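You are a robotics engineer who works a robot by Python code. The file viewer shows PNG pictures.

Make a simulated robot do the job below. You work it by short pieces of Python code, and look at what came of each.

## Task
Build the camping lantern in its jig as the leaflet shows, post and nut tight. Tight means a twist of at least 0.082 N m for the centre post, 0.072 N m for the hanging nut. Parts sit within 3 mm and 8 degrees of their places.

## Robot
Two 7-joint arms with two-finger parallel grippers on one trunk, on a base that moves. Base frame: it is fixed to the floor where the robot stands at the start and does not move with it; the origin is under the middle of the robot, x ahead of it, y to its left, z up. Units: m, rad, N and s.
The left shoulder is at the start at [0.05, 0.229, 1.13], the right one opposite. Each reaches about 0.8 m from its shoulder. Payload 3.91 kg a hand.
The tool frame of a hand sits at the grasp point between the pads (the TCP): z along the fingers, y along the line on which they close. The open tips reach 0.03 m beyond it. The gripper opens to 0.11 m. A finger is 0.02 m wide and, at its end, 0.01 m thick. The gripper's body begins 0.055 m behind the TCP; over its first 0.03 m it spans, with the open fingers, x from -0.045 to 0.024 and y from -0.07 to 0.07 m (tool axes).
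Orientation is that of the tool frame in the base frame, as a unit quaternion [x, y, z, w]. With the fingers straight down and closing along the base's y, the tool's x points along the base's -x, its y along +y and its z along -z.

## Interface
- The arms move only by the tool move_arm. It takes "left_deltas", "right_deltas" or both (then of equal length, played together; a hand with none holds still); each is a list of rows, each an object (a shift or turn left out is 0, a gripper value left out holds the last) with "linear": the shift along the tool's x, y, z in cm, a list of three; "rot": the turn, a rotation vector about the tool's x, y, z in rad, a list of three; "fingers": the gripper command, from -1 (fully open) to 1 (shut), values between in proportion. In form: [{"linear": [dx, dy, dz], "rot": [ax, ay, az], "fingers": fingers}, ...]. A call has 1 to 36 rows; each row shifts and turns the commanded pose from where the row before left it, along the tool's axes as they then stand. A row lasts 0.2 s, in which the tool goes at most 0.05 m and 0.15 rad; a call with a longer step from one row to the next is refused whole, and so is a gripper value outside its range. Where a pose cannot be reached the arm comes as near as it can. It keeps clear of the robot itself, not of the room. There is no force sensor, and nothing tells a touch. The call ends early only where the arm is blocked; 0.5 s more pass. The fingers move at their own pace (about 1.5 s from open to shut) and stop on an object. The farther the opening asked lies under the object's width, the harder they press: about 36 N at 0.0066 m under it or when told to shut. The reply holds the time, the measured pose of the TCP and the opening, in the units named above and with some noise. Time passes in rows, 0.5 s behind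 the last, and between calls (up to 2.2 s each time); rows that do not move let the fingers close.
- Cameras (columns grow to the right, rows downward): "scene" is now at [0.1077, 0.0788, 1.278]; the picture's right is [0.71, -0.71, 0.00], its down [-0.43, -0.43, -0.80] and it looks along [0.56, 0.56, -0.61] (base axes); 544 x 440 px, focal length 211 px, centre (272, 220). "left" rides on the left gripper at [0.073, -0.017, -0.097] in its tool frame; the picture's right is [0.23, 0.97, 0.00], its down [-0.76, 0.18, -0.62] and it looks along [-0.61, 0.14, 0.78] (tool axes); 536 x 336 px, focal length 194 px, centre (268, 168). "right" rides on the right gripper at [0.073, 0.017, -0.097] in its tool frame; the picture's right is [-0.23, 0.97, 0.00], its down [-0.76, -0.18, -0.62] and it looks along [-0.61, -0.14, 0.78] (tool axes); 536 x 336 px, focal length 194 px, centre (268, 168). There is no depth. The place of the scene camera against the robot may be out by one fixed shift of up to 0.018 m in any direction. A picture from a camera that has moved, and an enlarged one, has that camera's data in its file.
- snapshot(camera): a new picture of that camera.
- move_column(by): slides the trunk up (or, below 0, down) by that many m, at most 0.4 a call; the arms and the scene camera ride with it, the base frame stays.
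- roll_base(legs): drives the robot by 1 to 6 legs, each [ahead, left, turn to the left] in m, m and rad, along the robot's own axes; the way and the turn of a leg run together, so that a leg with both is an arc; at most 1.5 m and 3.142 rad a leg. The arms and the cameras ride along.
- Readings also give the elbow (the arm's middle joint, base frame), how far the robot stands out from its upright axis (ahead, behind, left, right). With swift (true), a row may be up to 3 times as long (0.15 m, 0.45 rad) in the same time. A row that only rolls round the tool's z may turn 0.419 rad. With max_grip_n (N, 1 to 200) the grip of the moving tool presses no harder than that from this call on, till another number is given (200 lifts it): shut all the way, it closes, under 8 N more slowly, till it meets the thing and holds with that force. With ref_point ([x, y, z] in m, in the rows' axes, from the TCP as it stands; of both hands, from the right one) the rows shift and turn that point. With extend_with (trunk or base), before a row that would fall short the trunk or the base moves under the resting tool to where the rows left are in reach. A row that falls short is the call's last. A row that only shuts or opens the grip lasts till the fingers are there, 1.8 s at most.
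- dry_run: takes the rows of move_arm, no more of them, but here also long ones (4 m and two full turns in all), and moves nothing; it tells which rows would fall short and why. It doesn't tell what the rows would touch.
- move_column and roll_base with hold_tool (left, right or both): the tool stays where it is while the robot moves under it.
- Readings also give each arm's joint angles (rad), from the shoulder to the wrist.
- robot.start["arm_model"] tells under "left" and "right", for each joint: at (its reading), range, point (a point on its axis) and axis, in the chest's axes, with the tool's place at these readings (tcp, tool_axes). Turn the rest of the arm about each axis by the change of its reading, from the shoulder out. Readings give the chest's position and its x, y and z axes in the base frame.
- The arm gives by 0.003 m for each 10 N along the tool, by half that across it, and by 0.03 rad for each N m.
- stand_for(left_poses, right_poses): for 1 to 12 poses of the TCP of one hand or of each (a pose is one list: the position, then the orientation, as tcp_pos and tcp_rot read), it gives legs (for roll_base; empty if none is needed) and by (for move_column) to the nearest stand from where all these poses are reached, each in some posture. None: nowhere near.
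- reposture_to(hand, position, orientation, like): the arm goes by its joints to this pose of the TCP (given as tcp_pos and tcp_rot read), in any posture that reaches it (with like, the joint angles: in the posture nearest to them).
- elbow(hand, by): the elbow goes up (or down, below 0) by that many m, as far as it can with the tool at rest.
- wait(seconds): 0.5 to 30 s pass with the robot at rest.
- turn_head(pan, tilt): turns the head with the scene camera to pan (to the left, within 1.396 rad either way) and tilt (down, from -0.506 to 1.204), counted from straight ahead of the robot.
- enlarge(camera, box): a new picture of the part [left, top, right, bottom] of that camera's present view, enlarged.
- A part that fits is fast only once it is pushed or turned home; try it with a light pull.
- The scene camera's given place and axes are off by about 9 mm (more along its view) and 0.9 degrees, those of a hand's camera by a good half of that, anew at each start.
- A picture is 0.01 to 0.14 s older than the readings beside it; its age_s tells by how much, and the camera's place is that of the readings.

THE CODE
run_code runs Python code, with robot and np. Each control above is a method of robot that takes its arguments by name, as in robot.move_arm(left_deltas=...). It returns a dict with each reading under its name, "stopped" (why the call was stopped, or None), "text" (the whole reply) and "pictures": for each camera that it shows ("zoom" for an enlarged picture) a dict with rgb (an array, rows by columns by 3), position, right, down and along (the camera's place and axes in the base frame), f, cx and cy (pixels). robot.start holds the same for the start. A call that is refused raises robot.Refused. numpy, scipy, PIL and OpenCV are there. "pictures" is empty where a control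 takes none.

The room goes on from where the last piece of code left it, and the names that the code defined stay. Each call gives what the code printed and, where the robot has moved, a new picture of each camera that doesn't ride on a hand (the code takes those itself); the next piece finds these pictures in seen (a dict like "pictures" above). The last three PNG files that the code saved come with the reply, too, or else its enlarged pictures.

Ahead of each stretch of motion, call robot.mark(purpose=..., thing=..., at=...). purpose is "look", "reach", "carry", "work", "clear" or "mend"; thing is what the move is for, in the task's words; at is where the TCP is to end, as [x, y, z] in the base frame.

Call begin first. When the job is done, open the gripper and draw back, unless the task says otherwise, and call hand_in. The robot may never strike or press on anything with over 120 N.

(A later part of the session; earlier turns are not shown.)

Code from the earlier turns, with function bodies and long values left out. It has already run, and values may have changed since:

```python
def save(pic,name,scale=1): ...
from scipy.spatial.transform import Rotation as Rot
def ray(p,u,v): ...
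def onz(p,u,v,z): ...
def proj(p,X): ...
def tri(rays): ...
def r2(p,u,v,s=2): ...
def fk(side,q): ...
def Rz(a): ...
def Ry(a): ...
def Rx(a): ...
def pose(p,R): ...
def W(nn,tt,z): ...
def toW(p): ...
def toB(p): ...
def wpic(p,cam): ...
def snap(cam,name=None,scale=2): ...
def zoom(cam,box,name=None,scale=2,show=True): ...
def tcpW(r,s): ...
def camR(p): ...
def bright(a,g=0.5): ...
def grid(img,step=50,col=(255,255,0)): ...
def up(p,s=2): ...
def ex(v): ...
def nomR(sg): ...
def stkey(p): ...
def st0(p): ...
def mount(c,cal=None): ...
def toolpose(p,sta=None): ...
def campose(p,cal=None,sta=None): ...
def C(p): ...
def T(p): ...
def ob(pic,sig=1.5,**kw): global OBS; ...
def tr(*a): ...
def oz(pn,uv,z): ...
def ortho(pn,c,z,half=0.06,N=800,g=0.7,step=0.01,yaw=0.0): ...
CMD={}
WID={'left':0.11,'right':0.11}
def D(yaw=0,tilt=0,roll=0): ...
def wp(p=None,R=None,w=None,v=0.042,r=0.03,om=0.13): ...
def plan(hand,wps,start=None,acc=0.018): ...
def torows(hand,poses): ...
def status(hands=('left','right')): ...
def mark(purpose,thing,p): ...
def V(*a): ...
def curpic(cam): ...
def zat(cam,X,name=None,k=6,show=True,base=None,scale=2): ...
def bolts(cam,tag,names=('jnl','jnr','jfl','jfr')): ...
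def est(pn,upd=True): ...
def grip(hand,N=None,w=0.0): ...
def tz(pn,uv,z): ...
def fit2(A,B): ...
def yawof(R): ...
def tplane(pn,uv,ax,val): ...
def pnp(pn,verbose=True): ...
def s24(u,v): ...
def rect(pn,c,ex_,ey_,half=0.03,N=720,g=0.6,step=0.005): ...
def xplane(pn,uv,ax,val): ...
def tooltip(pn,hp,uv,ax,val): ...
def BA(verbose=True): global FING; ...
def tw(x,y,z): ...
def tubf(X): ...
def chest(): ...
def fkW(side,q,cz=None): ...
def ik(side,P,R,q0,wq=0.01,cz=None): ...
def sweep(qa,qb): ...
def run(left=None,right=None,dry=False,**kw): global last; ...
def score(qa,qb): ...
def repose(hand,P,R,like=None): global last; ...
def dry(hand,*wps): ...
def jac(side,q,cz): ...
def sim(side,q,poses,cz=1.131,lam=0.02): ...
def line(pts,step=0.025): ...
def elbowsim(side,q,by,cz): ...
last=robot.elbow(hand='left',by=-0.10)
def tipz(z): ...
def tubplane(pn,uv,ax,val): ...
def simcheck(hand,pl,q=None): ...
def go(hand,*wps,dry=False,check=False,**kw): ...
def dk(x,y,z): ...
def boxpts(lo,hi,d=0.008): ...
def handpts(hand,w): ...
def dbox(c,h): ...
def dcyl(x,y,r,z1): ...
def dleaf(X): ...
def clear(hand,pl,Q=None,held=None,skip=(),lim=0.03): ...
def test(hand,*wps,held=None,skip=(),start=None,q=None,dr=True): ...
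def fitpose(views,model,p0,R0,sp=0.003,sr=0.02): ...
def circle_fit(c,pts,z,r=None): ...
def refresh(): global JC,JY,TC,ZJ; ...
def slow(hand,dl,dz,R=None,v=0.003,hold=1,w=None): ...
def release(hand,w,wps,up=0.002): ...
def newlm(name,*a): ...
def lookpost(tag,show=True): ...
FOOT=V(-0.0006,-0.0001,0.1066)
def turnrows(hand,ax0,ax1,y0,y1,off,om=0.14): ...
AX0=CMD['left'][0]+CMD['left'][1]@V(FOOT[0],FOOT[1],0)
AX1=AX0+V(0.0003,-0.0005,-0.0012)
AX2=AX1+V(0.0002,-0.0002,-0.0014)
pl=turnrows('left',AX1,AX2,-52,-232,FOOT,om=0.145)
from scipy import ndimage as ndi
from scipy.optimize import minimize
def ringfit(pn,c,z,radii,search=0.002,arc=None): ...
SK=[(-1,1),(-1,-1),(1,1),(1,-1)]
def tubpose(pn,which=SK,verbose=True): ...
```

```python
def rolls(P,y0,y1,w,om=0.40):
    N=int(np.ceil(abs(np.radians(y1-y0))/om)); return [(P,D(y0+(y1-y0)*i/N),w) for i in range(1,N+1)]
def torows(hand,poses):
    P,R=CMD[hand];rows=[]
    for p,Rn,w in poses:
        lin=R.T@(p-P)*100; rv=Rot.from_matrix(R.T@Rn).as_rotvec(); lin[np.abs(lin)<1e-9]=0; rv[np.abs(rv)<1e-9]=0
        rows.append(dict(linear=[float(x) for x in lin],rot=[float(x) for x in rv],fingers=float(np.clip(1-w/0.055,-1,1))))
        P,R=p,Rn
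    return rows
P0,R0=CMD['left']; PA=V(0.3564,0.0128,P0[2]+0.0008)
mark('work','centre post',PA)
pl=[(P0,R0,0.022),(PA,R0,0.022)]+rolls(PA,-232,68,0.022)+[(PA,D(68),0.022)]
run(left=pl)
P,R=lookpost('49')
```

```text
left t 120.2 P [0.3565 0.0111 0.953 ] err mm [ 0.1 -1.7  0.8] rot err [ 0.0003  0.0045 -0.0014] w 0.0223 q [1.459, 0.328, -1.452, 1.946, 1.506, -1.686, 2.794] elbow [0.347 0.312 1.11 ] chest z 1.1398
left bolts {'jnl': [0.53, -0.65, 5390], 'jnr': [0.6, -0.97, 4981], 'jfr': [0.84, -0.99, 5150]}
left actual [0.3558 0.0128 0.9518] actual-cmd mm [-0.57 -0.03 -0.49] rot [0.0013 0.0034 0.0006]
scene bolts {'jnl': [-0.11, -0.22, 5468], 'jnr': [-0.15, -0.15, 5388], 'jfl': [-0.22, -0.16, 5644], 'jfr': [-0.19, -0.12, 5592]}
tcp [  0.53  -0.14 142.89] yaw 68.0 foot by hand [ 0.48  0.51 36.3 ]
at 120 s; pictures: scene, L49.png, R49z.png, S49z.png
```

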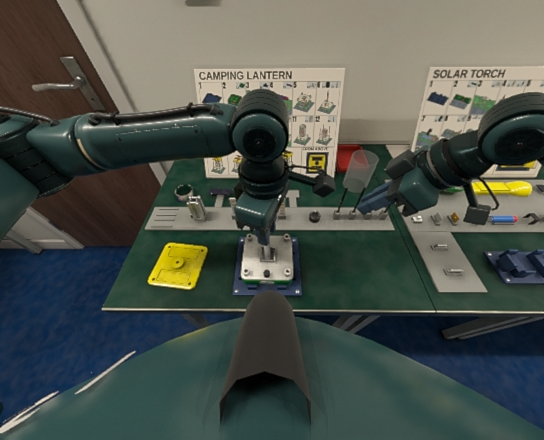

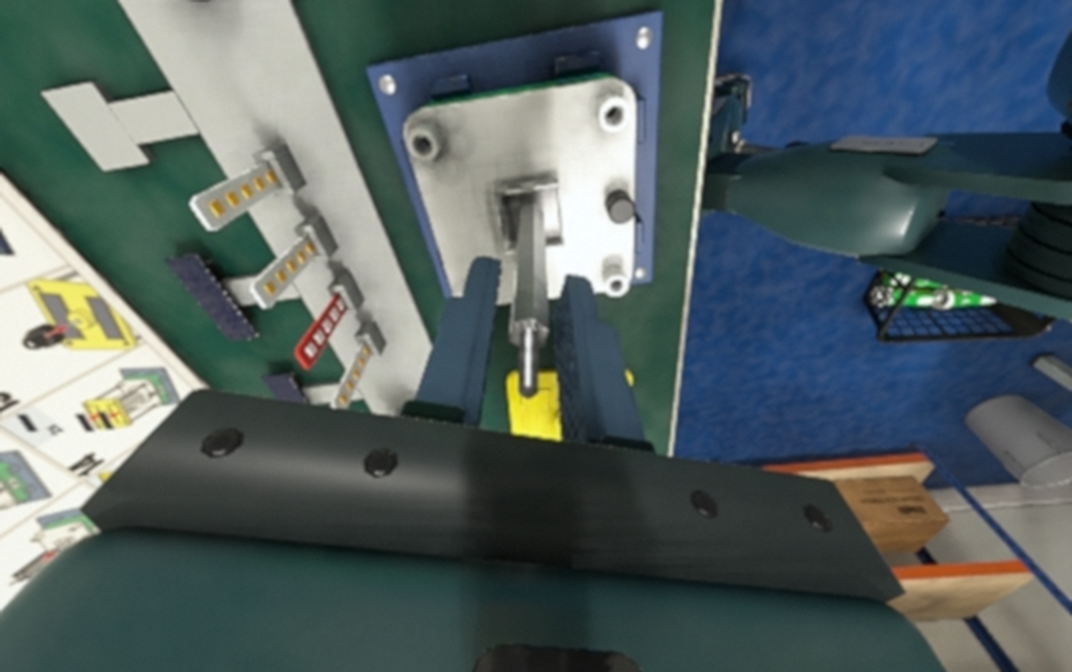

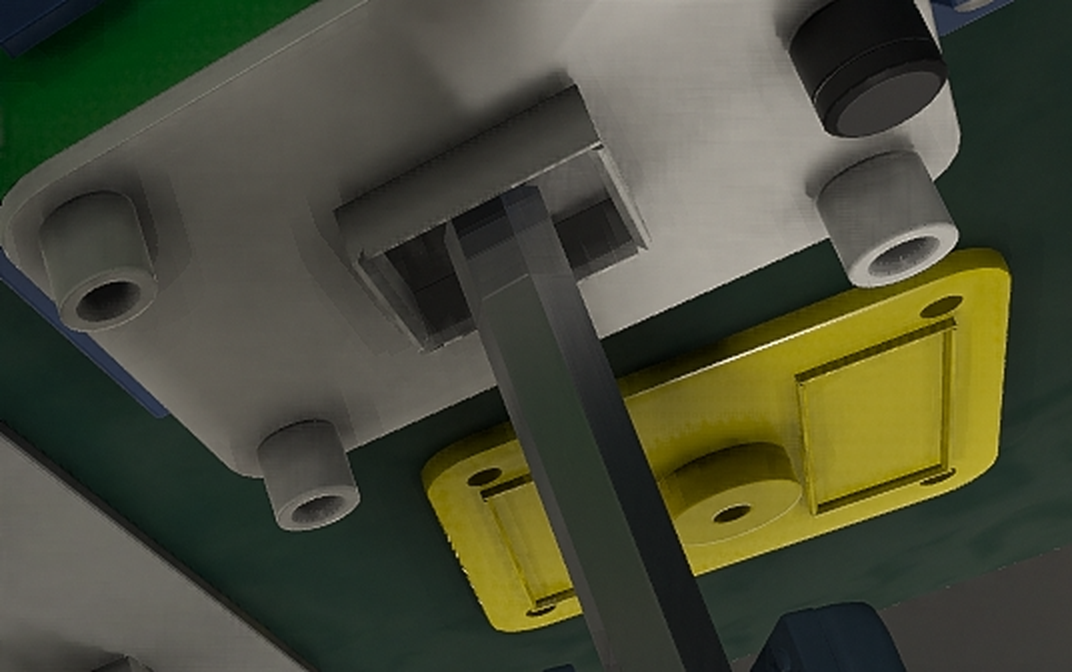

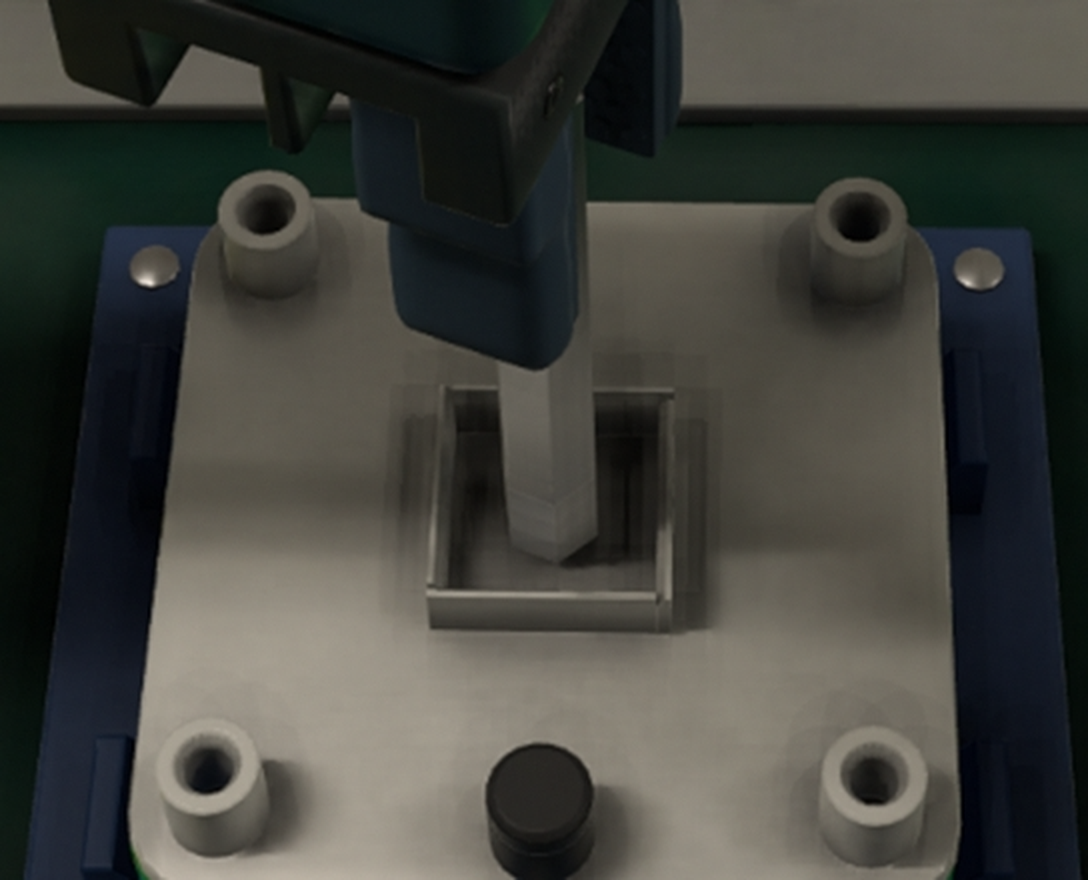

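```python
mark('work','centre post',PA)
grip('left',18)
PB=PA+V(0,0,-0.0008)
run(left=[(PB,D(68-6),0.0)]+rolls(PB,62,-52,0.0,om=0.25))
P,R=lookpost('50')
def footz(t,uv):
    c,ya=tubpose('S'+t+'z'); X=xplane('S'+t+'z',uv,0,c[0]-0.0067); print(t,(X-V(c[0],c[1],ZJ))*1000)
footz('49',(557,563))
```

```text
left t 121.4 P [0.3549 0.0122 0.9518] err mm [-1.5 -0.6 -0.4] rot err [-0.0008  0.0019 -0.0014] w 0.0114 q [1.459, 0.328, -1.454, 1.95, 1.504, -1.686, 2.798] elbow [0.347 0.312 1.11 ] chest z 1.1398
left t 123.8 P [0.3557 0.0138 0.9527] err mm [-0.7  1.   1.3] rot err [ 0.0044 -0.0009 -0.0015] w 0.0114 q [1.51, 0.335, -1.489, 1.951, 1.541, -1.653, 0.703] elbow [0.35  0.312 1.119] chest z 1.1345
left bolts {'jnr': [-0.27, -0.85, 5086], 'jfl': [-0.21, -0.79, 5203]}
left actual [0.3553 0.014  0.9513] actual-cmd mm [-1.06  1.25 -0.19] rot [ 0.0009 -0.0008 -0.0012]
scene bolts {'jnl': [-0.12, -0.17, 5520], 'jnr': [-0.17, -0.1, 5413], 'jfl': [-0.25, -0.11, 5650], 'jfr': [-0.19, -0.2, 5634]}
tcp [  0.03   1.13 142.39] yaw -52.1 foot by hand [ 0.41  0.69 35.79]
S49z deck centre [0.3558 0.0132] yaw -1.07 res [[-0.22, -0.11], [-0.26, 0.08], [0.25, 0.05], [0.22, -0.02]]
49 [-6.7    -0.5358 36.5871]
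at 124 s; pictures: scene, L50.png, R50z.png, S50z.png
```

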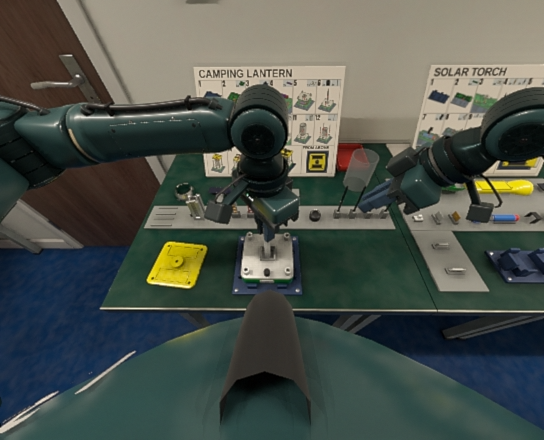

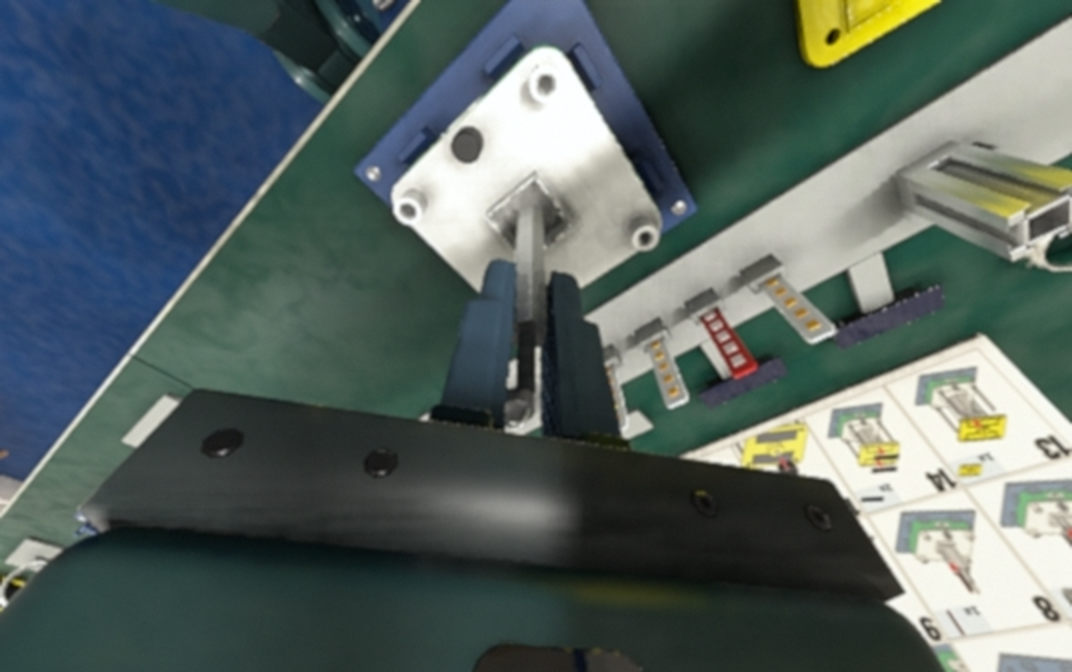

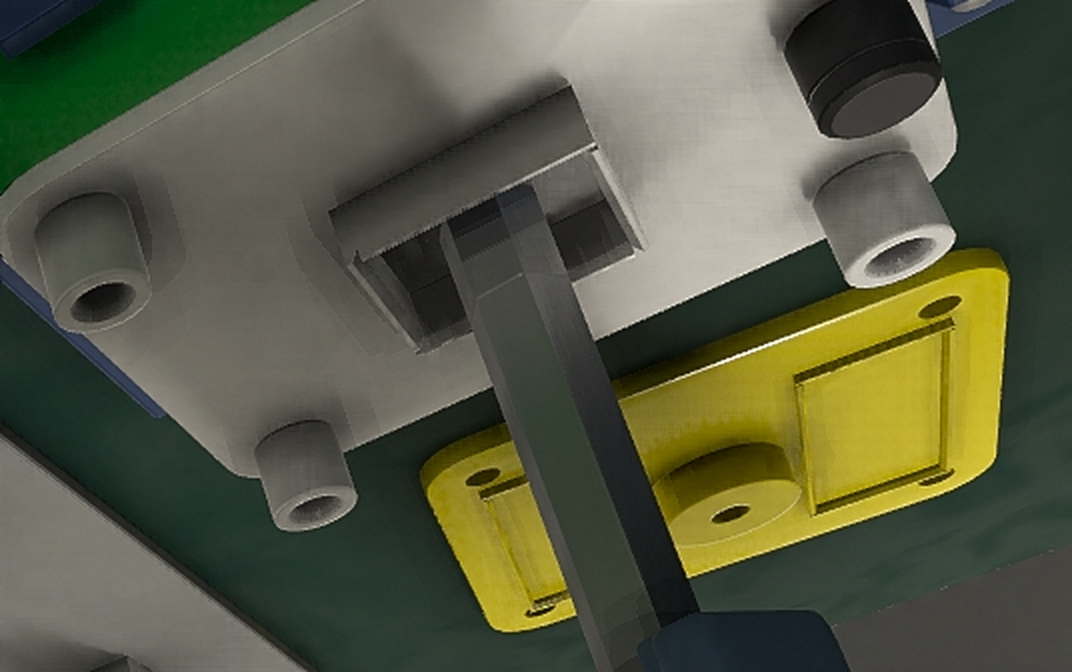

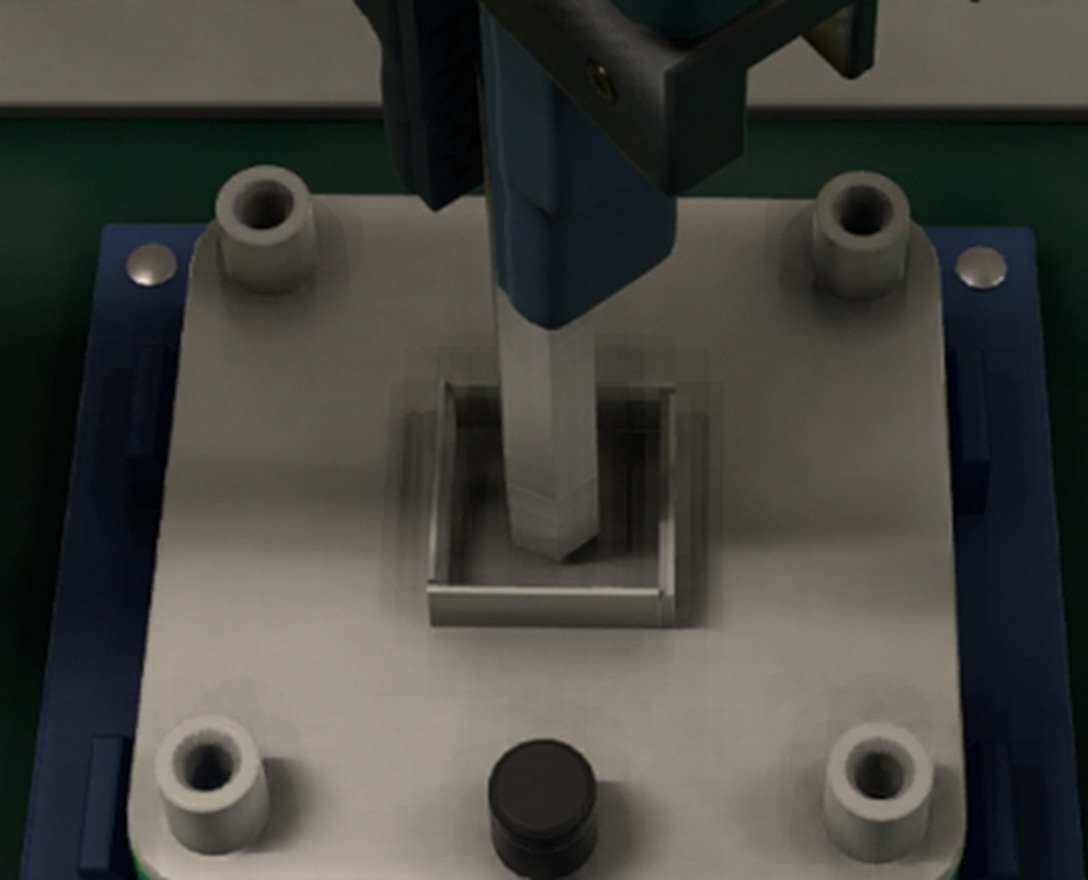

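```python
footz('50',(559,562))
PB=PB+V(0,0,-0.0005)
run(left=[(PB,D(-58),0.0)]+rolls(PB,-58,-142,0.0,om=0.2))
P,R=lookpost('51')
```

```text
S50z deck centre [0.356  0.0131] yaw -0.89 res [[-0.18, -0.1], [-0.22, 0.06], [0.24, 0.16], [0.17, -0.11]]
50 [-6.7    -0.5571 35.7324]
left t 125.9 P [0.356  0.013  0.9504] err mm [-0.4  0.2 -0.5] rot err [ 0.0022 -0.0017 -0.0051] w 0.0114 q [1.503, 0.333, -1.496, 1.946, 1.531, -1.646, -0.874] elbow [0.351 0.309 1.118] chest z 1.1392
left bolts {'jnl': [0.28, -0.24, 4888], 'jfr': [-0.21, -0.38, 5228]}
left actual [0.3559 0.013  0.9509] actual-cmd mm [-0.45  0.15 -0.03] rot [ 0.0036 -0.001  -0.0032]
scene bolts {'jnl': [-0.09, -0.17, 5460], 'jnr': [-0.16, -0.12, 5434], 'jfl': [-0.16, -0.16, 5690], 'jfr': [-0.08, -0.12, 5711]}
tcp [  0.64   0.04 142.05] yaw -142.2 foot by hand [ 0.21  0.14 35.45]
at 126 s; pictures: scene, L51.png, R51z.png, S51z.png
```

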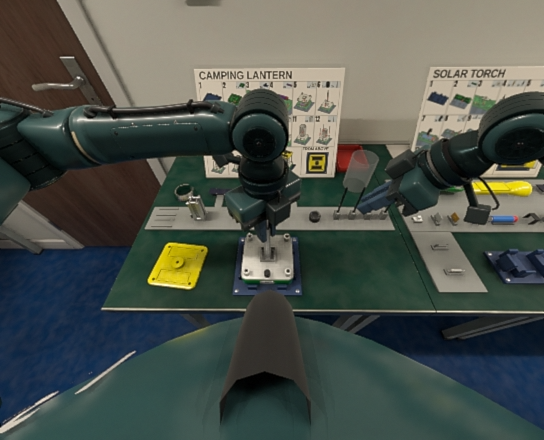

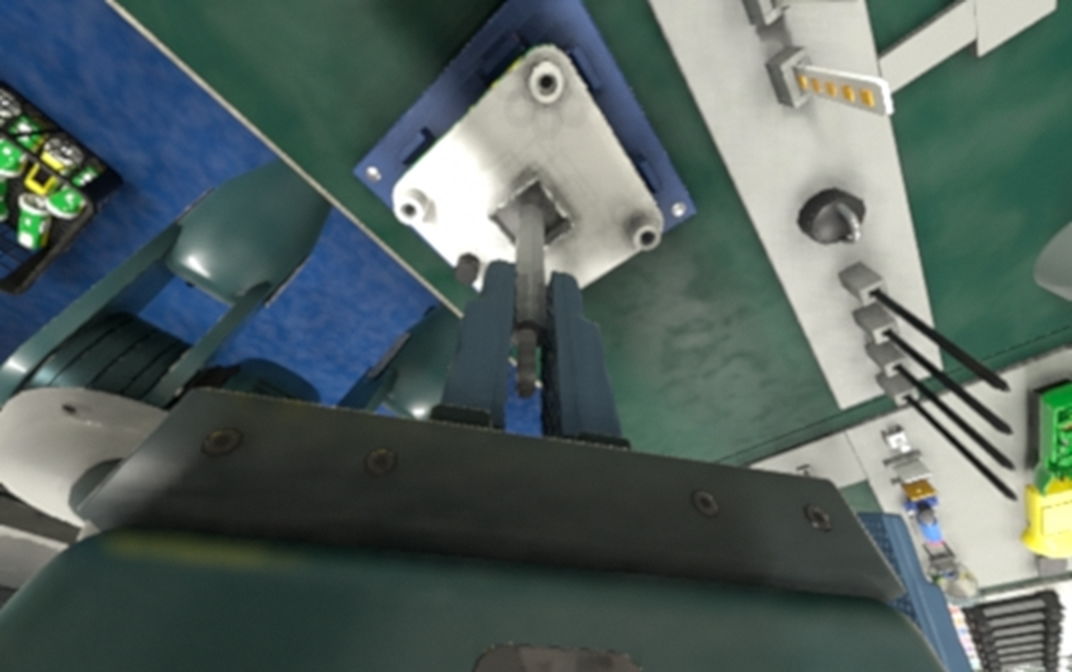

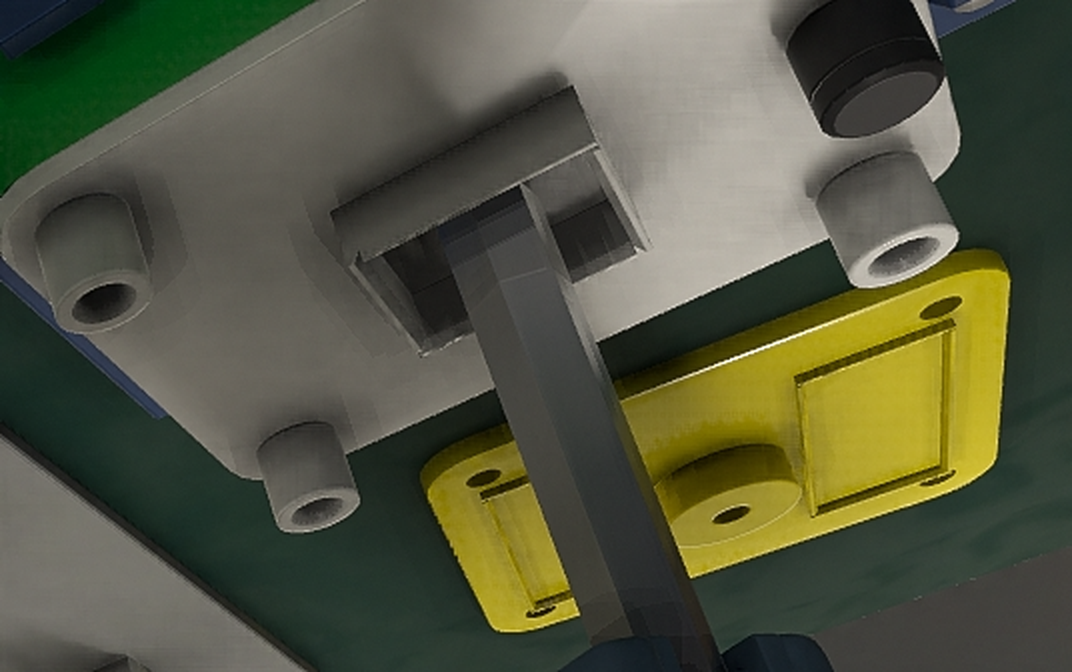

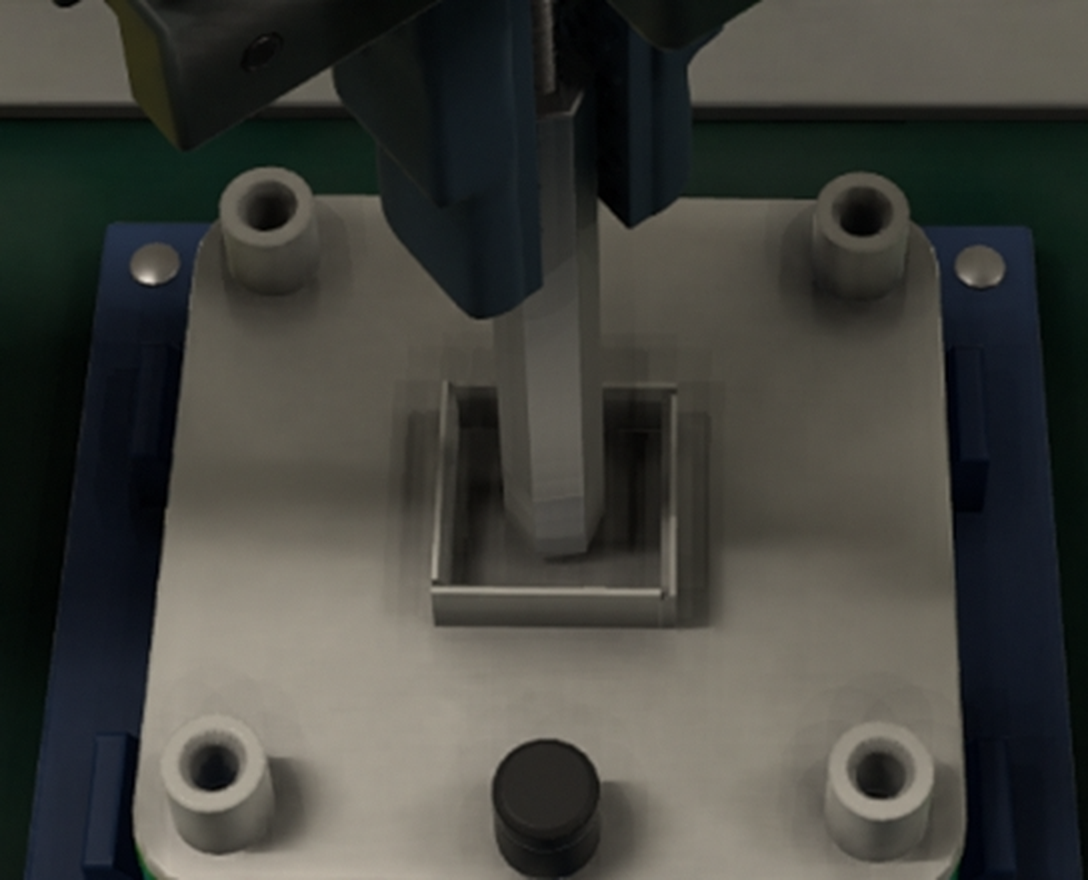

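```python
c,ya=tubpose('S51z'); print((xplane('S51z',(561,554),0,c[0]-0.0058)-V(c[0],c[1],ZJ))*1000)
PB=PB+V(0,0,-0.0004)
run(left=[(PB,D(-148),0.0)]+rolls(PB,-148,-232,0.0,om=0.2))
P,R=lookpost('52')
```

```text
S51z deck centre [0.356  0.0128] yaw -0.82 res [[-0.25, -0.1], [-0.3, 0.01], [0.35, 0.15], [0.2, -0.06]]
[-5.8    -0.4798 36.193 ]
left t 128.0 P [0.3545 0.0132 0.9513] err mm [-1.9  0.4  0.8] rot err [-0.0012 -0.0016 -0.0015] w 0.0114 q [1.501, 0.333, -1.508, 1.95, 1.522, -1.632, -2.436] elbow [0.347 0.312 1.122] chest z 1.1435
left bolts {'jnr': [-0.78, -0.18, 4900], 'jfl': [-0.39, -0.25, 5458]}
left actual [0.355  0.0126 0.9507] actual-cmd mm [-1.4  -0.2   0.19] rot [-0.0005 -0.0032 -0.0007]
scene bolts {'jnl': [-0.08, -0.01, 5492], 'jnr': [-0.14, -0.06, 5315], 'jfl': [-0.17, -0.13, 5675], 'jfr': [-0.18, -0.04, 5654]}
tcp [ -0.3   -0.32 141.88] yaw -232.0 foot by hand [-0.25  0.17 35.28]
at 128 s; pictures: scene, L52.png, R52z.png, S52z.png
```

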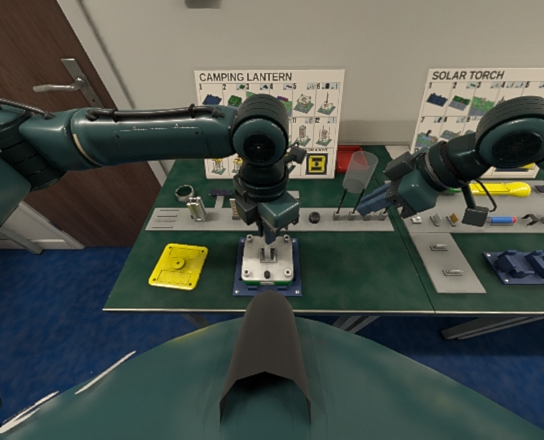

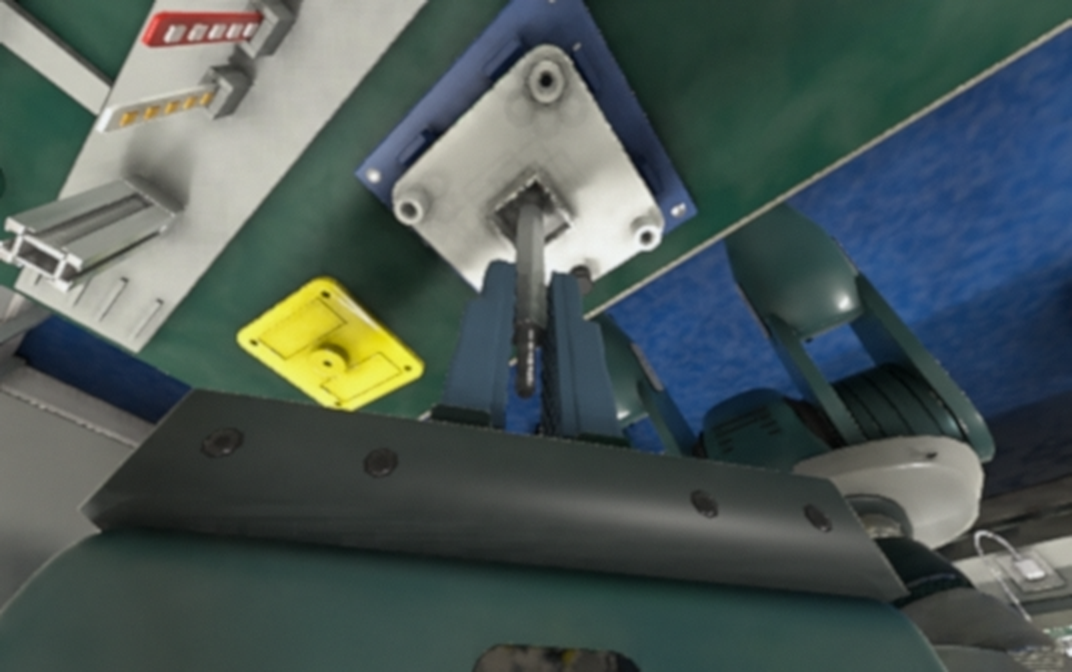

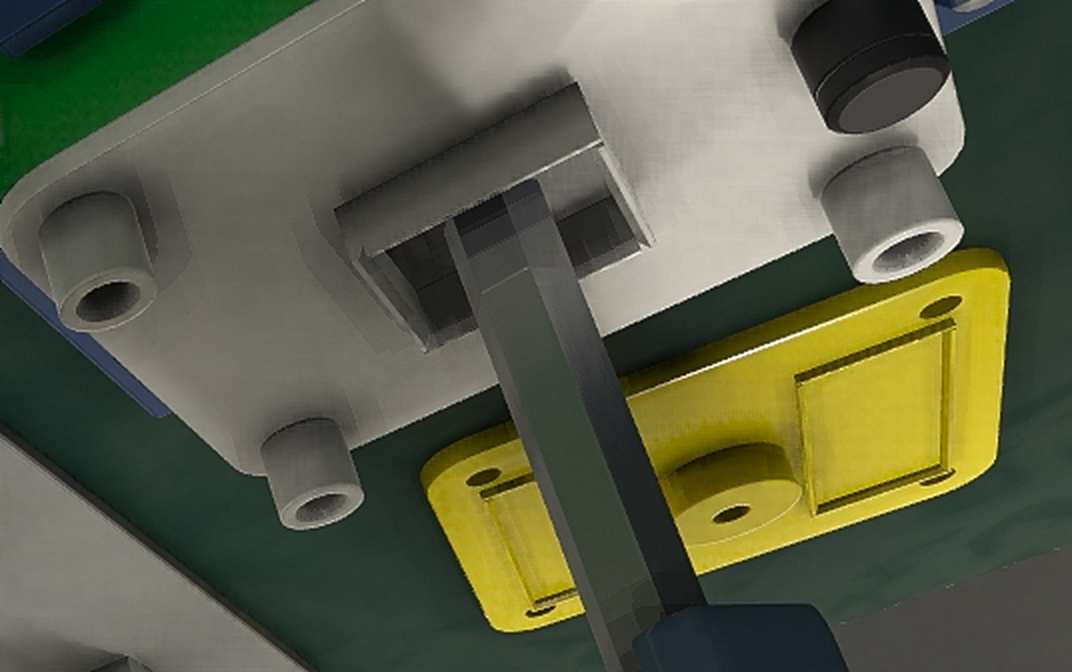

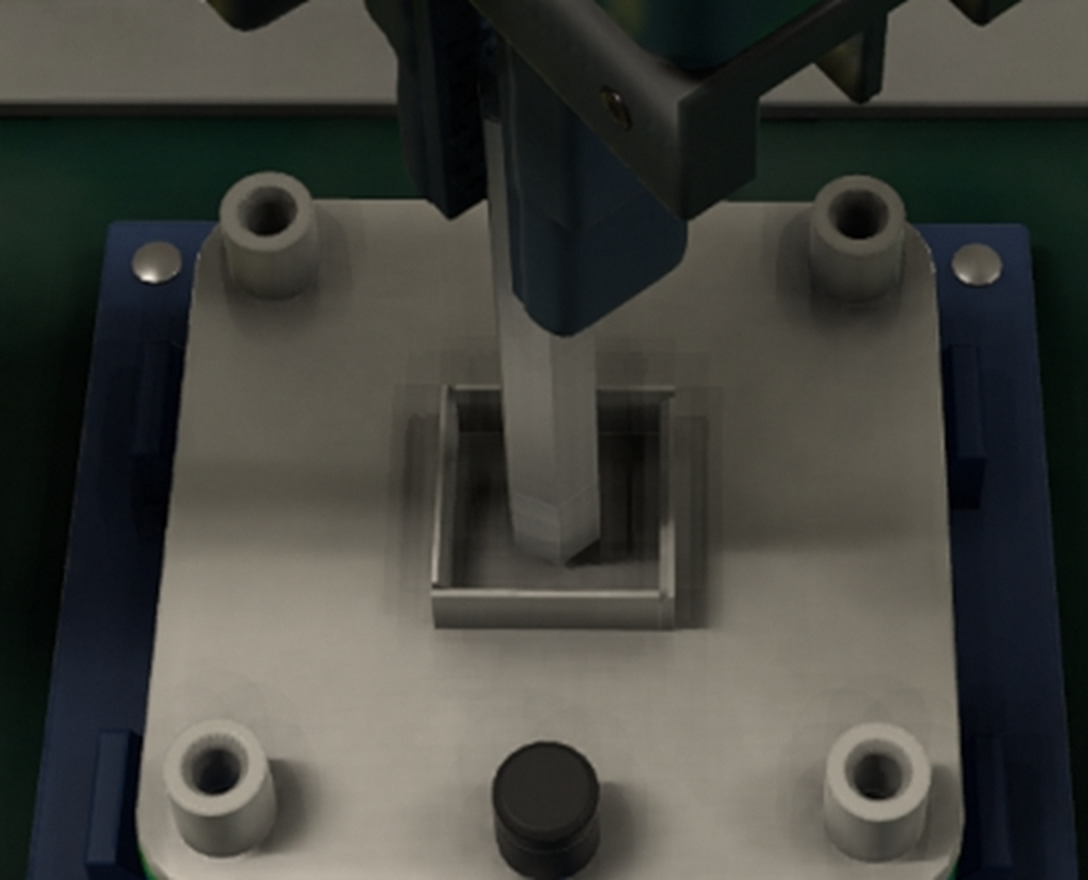

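```python
def restroke(hand,P,yfrom,yto,w):
    P0,R0=CMD[hand]
    pl=[(P0,R0,w)]+([(P,R0,w)] if np.linalg.norm(P-P0)>1e-6 else [])+rolls(P,yfrom,yto,w)+[(P,D(yto),w),(P,D(yto),0.0)]
    return pl
mark('work','centre post',PB)
PB=PB+V(0,0,-0.0002)
run(left=restroke('left',PB,-232,68,0.022))
PB=PB+V(0,0,-0.0005)
run(left=[(PB,D(62),0.0)]+rolls(PB,62,-112,0.0,om=0.25))
P,R=lookpost('53')
```

```text
left t 132.9 P [0.3544 0.0137 0.9487] err mm [-2.   0.9 -1.6] rot err [-0.0003 -0.0045  0.0014] w 0.0114 q [1.372, 0.318, -1.384, 1.951, 1.435, -1.758, 2.791] elbow [0.346 0.309 1.087] chest z 1.1432
left t 136.3 P [0.3557 0.0142 0.9477] err mm [-0.7  1.4 -2.1] rot err [-0.0045  0.0003 -0.0014] w 0.0114 q [1.442, 0.335, -1.468, 1.951, 1.482, -1.67, -0.351] elbow [0.345 0.314 1.109] chest z 1.1467
left bolts {'jnl': [0.41, -0.26, 4854], 'jfl': [-0.26, -0.38, 5039]}
left actual [0.3552 0.0134 0.9481] actual-cmd mm [-1.17  0.64 -1.79] rot [-0.0032  0.0037 -0.0019]
scene bolts {'jnl': [-0.11, -0.12, 5551], 'jnr': [-0.18, -0.16, 5361], 'jfl': [-0.25, -0.22, 5670], 'jfr': [-0.19, -0.11, 5589]}
tcp [ -0.08   0.52 139.19] yaw -112.1 foot by hand [-0.79 -0.34 32.6 ]
at 136 s; pictures: scene, L53.png, R53z.png, S53z.png
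```

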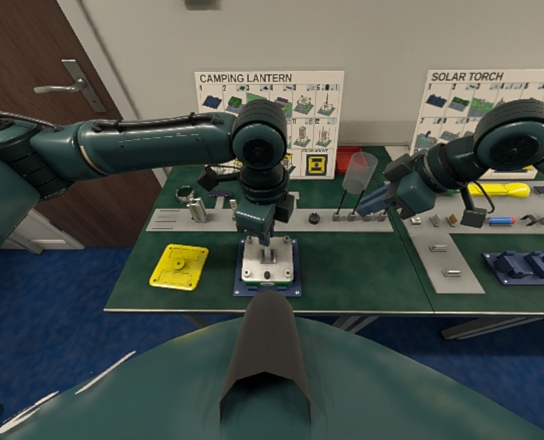

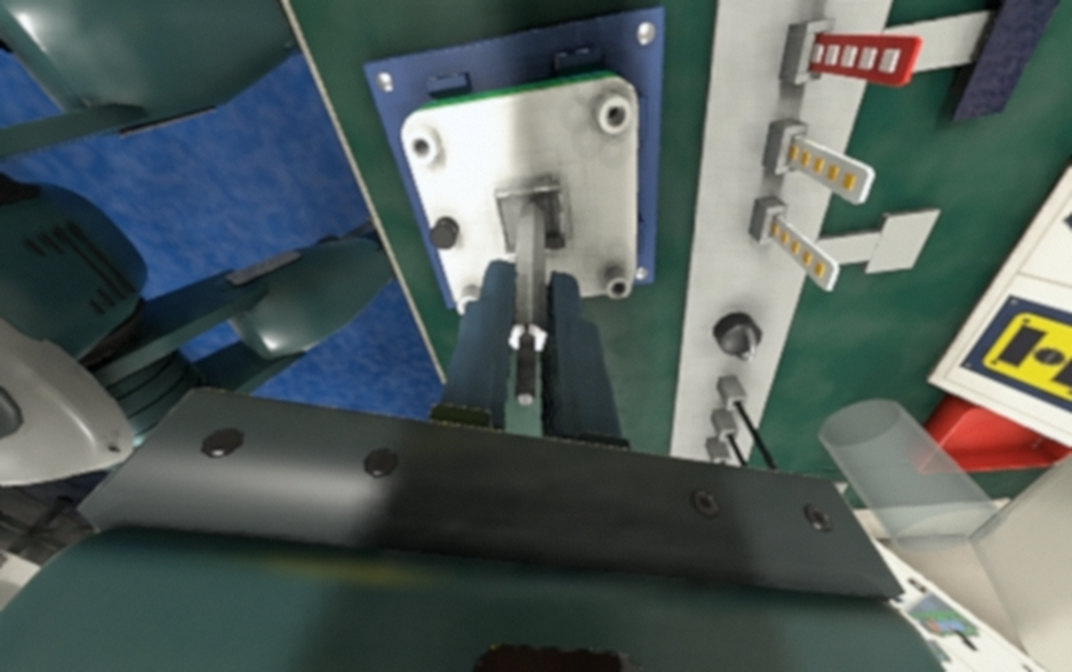

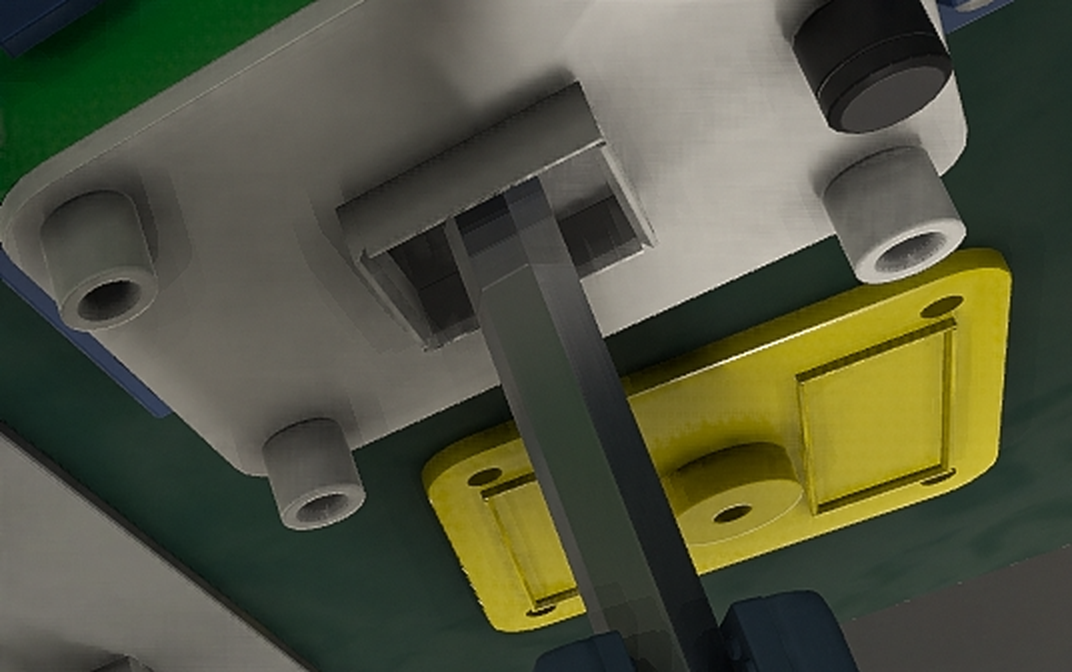

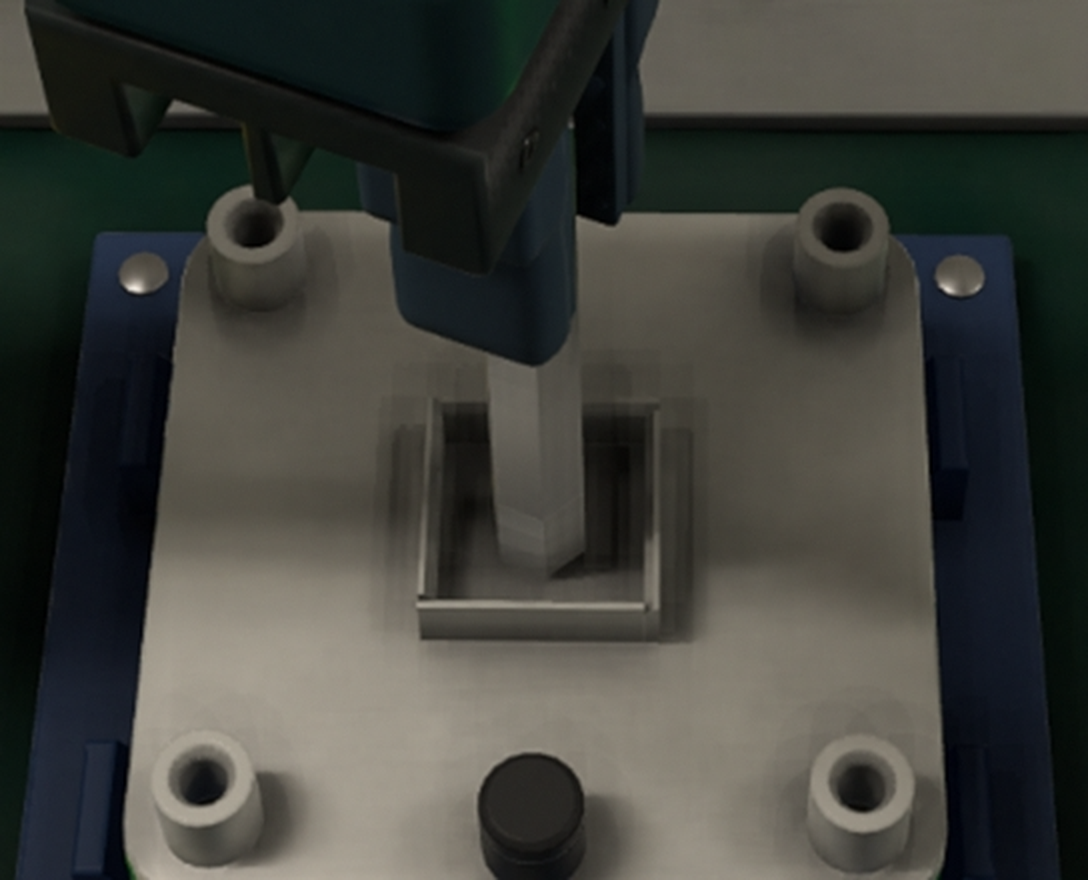

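```python
run(left=rolls(PB,-112,-172,0.0,om=0.18))
w1=last['left_width']
if w1<0.0117: run(left=rolls(PB,-172,-232,0.0,om=0.18))
P,R=lookpost('54')
```

```text
left t 137.8 P [0.3555 0.0119 0.9489] err mm [-0.9 -0.9 -0.9] rot err [0.0065 0.0032 0.001 ] w 0.0114 q [1.473, 0.326, -1.496, 1.943, 1.506, -1.651, -1.391] elbow [0.348 0.313 1.116] chest z 1.1455
left t 140.1 P [0.356  0.0129 0.9495] err mm [-0.4  0.1 -0.3] rot err [0.0012 0.0016 0.0023] w 0.0114 q [1.48, 0.333, -1.501, 1.95, 1.508, -1.642, -2.438] elbow [0.346 0.313 1.12 ] chest z 1.1455
left bolts {'jnr': [0.01, -0.62, 4879], 'jfl': [0.19, -0.9, 5329]}
left actual [0.3552 0.0133 0.9489] actual-cmd mm [-1.16  0.53 -0.97] rot [ 0.003   0.0019 -0.0001]
scene bolts {'jnl': [-0.01, -0.11, 5497], 'jnr': [-0.08, -0.16, 5355], 'jfl': [-0.15, -0.21, 5643], 'jfr': [-0.11, -0.21, 5677]}
tcp [ -0.06   0.41 140.01] yaw -232.0 foot by hand [-0.56  1.26 33.41]
at 140 s; pictures: scene, L54.png, R54z.png, S54z.png
```

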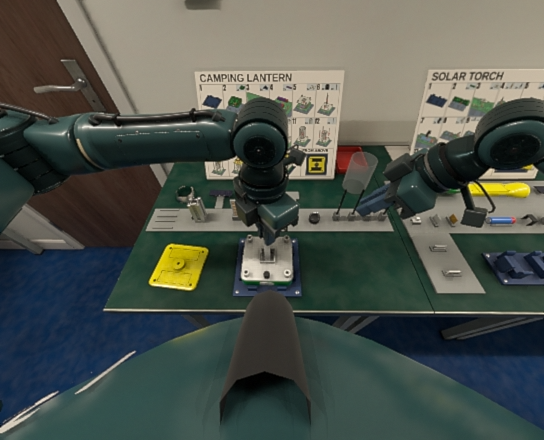

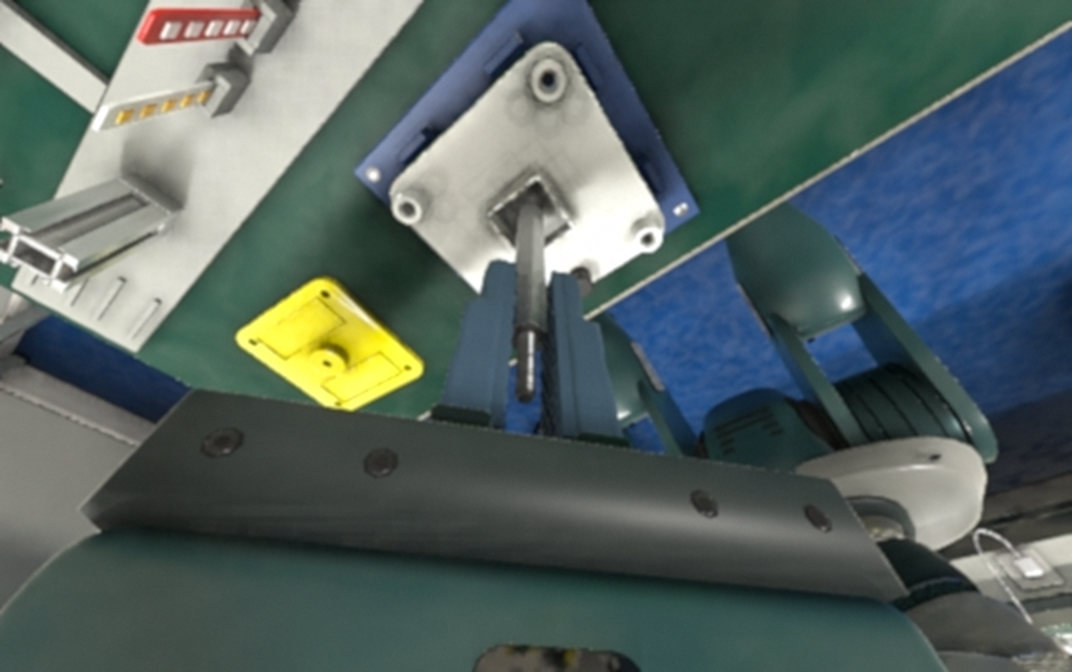

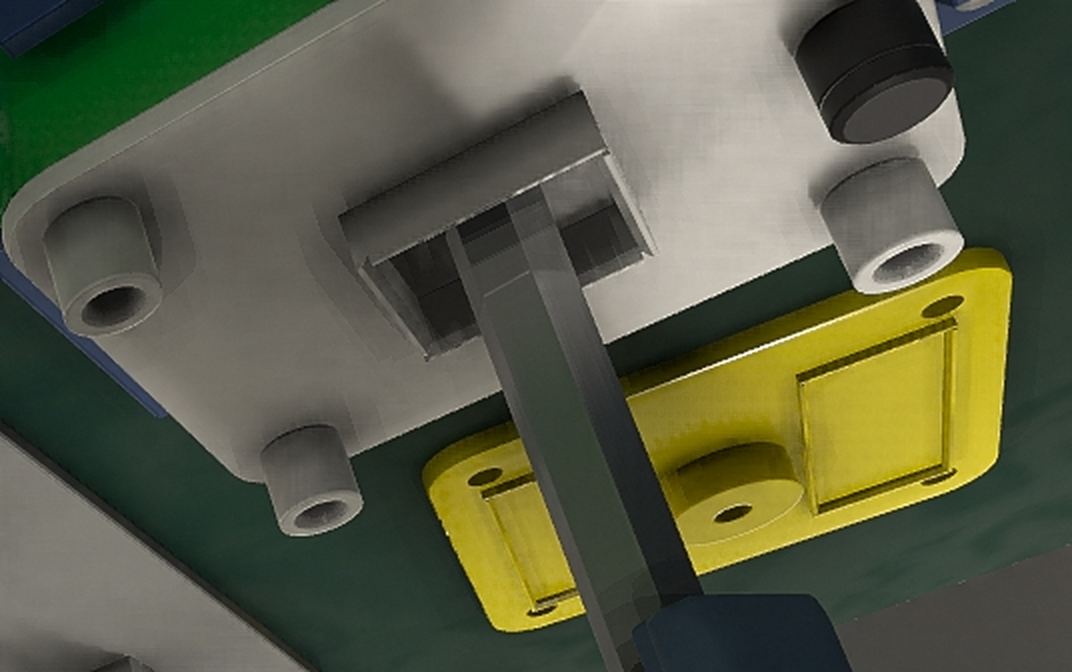

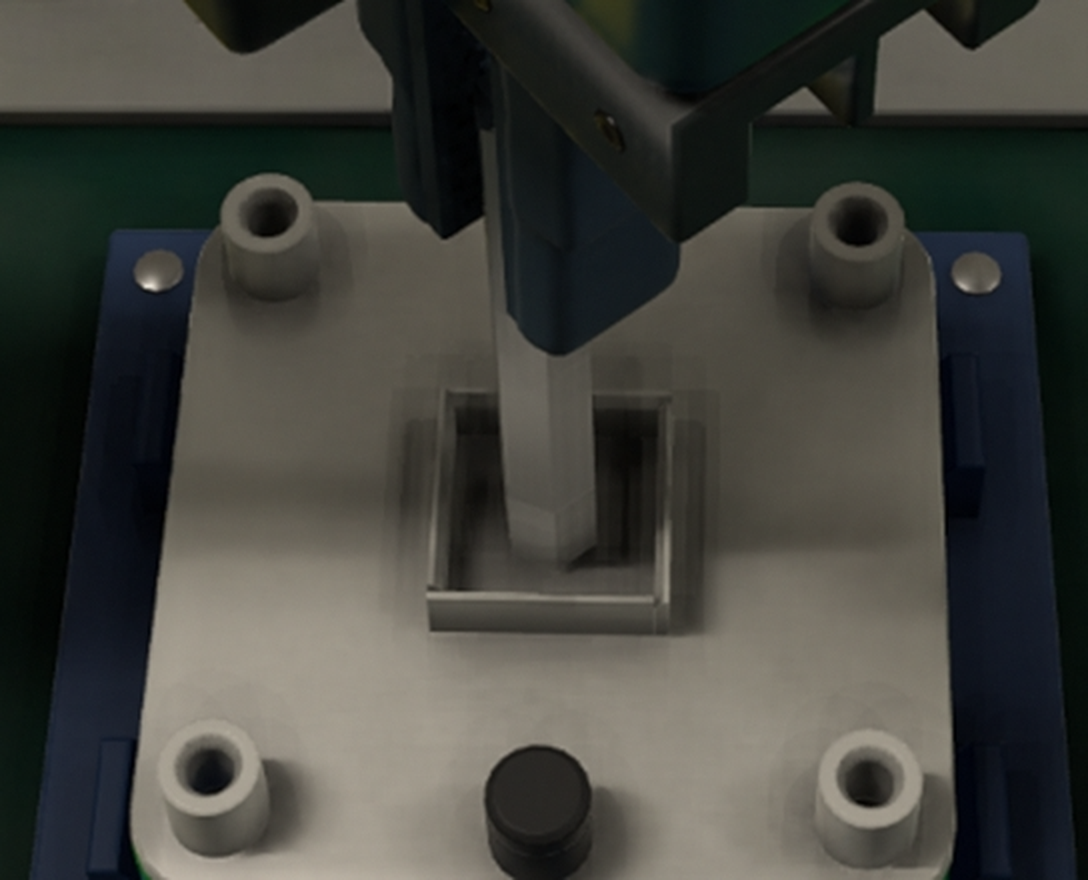

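```python
tubpose('S53z');tubpose('S54z')
mark('work','centre post',PB)
run(left=restroke('left',PB,-232,-52,0.022))
PB=PB+V(0,0,-0.0008)
y=-52
run(left=[(PB,D(y-6),0.0)]+rolls(PB,y-6,y-40,0.0,om=0.15)); y-=40
P,R=lookpost('55')
```

```text
S53z deck centre [0.3553 0.0129] yaw -0.57 res [[-0.11, -0.13], [-0.25, 0.09], [0.16, 0.18], [0.21, -0.14]]
S54z deck centre [0.3562 0.0135] yaw -1.23 res [[-0.36, -0.02], [-0.4, -0.03], [0.43, 0.17], [0.33, -0.12]]
left t 144.1 P [0.3563 0.0125 0.9496] err mm [-0.1 -0.3 -0.2] rot err [0.0028 0.0004 0.0004] w 0.0114 q [1.421, 0.326, -1.445, 1.948, 1.466, -1.696, 0.696] elbow [0.347 0.312 1.104] chest z 1.1477
left t 145.5 P [0.3559 0.0124 0.9495] err mm [-0.5 -0.4  0.5] rot err [0.0017 0.0011 0.0012] w 0.0114 q [1.433, 0.328, -1.459, 1.946, 1.475, -1.684, 0.002] elbow [0.347 0.311 1.107] chest z 1.1477
left bolts {'jnl': [0.73, -0.64, 4894], 'jfl': [0.43, -0.77, 5105]}
left actual [0.3554 0.0125 0.949 ] actual-cmd mm [-1.03 -0.27 -0.03] rot [0.0024 0.0004 0.0034]
scene bolts {'jnl': [-0.01, -0.22, 5510], 'jnr': [-0.13, -0.15, 5376], 'jfl': [-0.18, -0.2, 5666], 'jfr': [-0.14, -0.12, 5634]}
tcp [  0.07  -0.39 140.16] yaw -91.8 foot by hand [-0.08 -0.72 33.55]
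at 146 s; pictures: scene, L55.png, R55z.png, S55z.png
```

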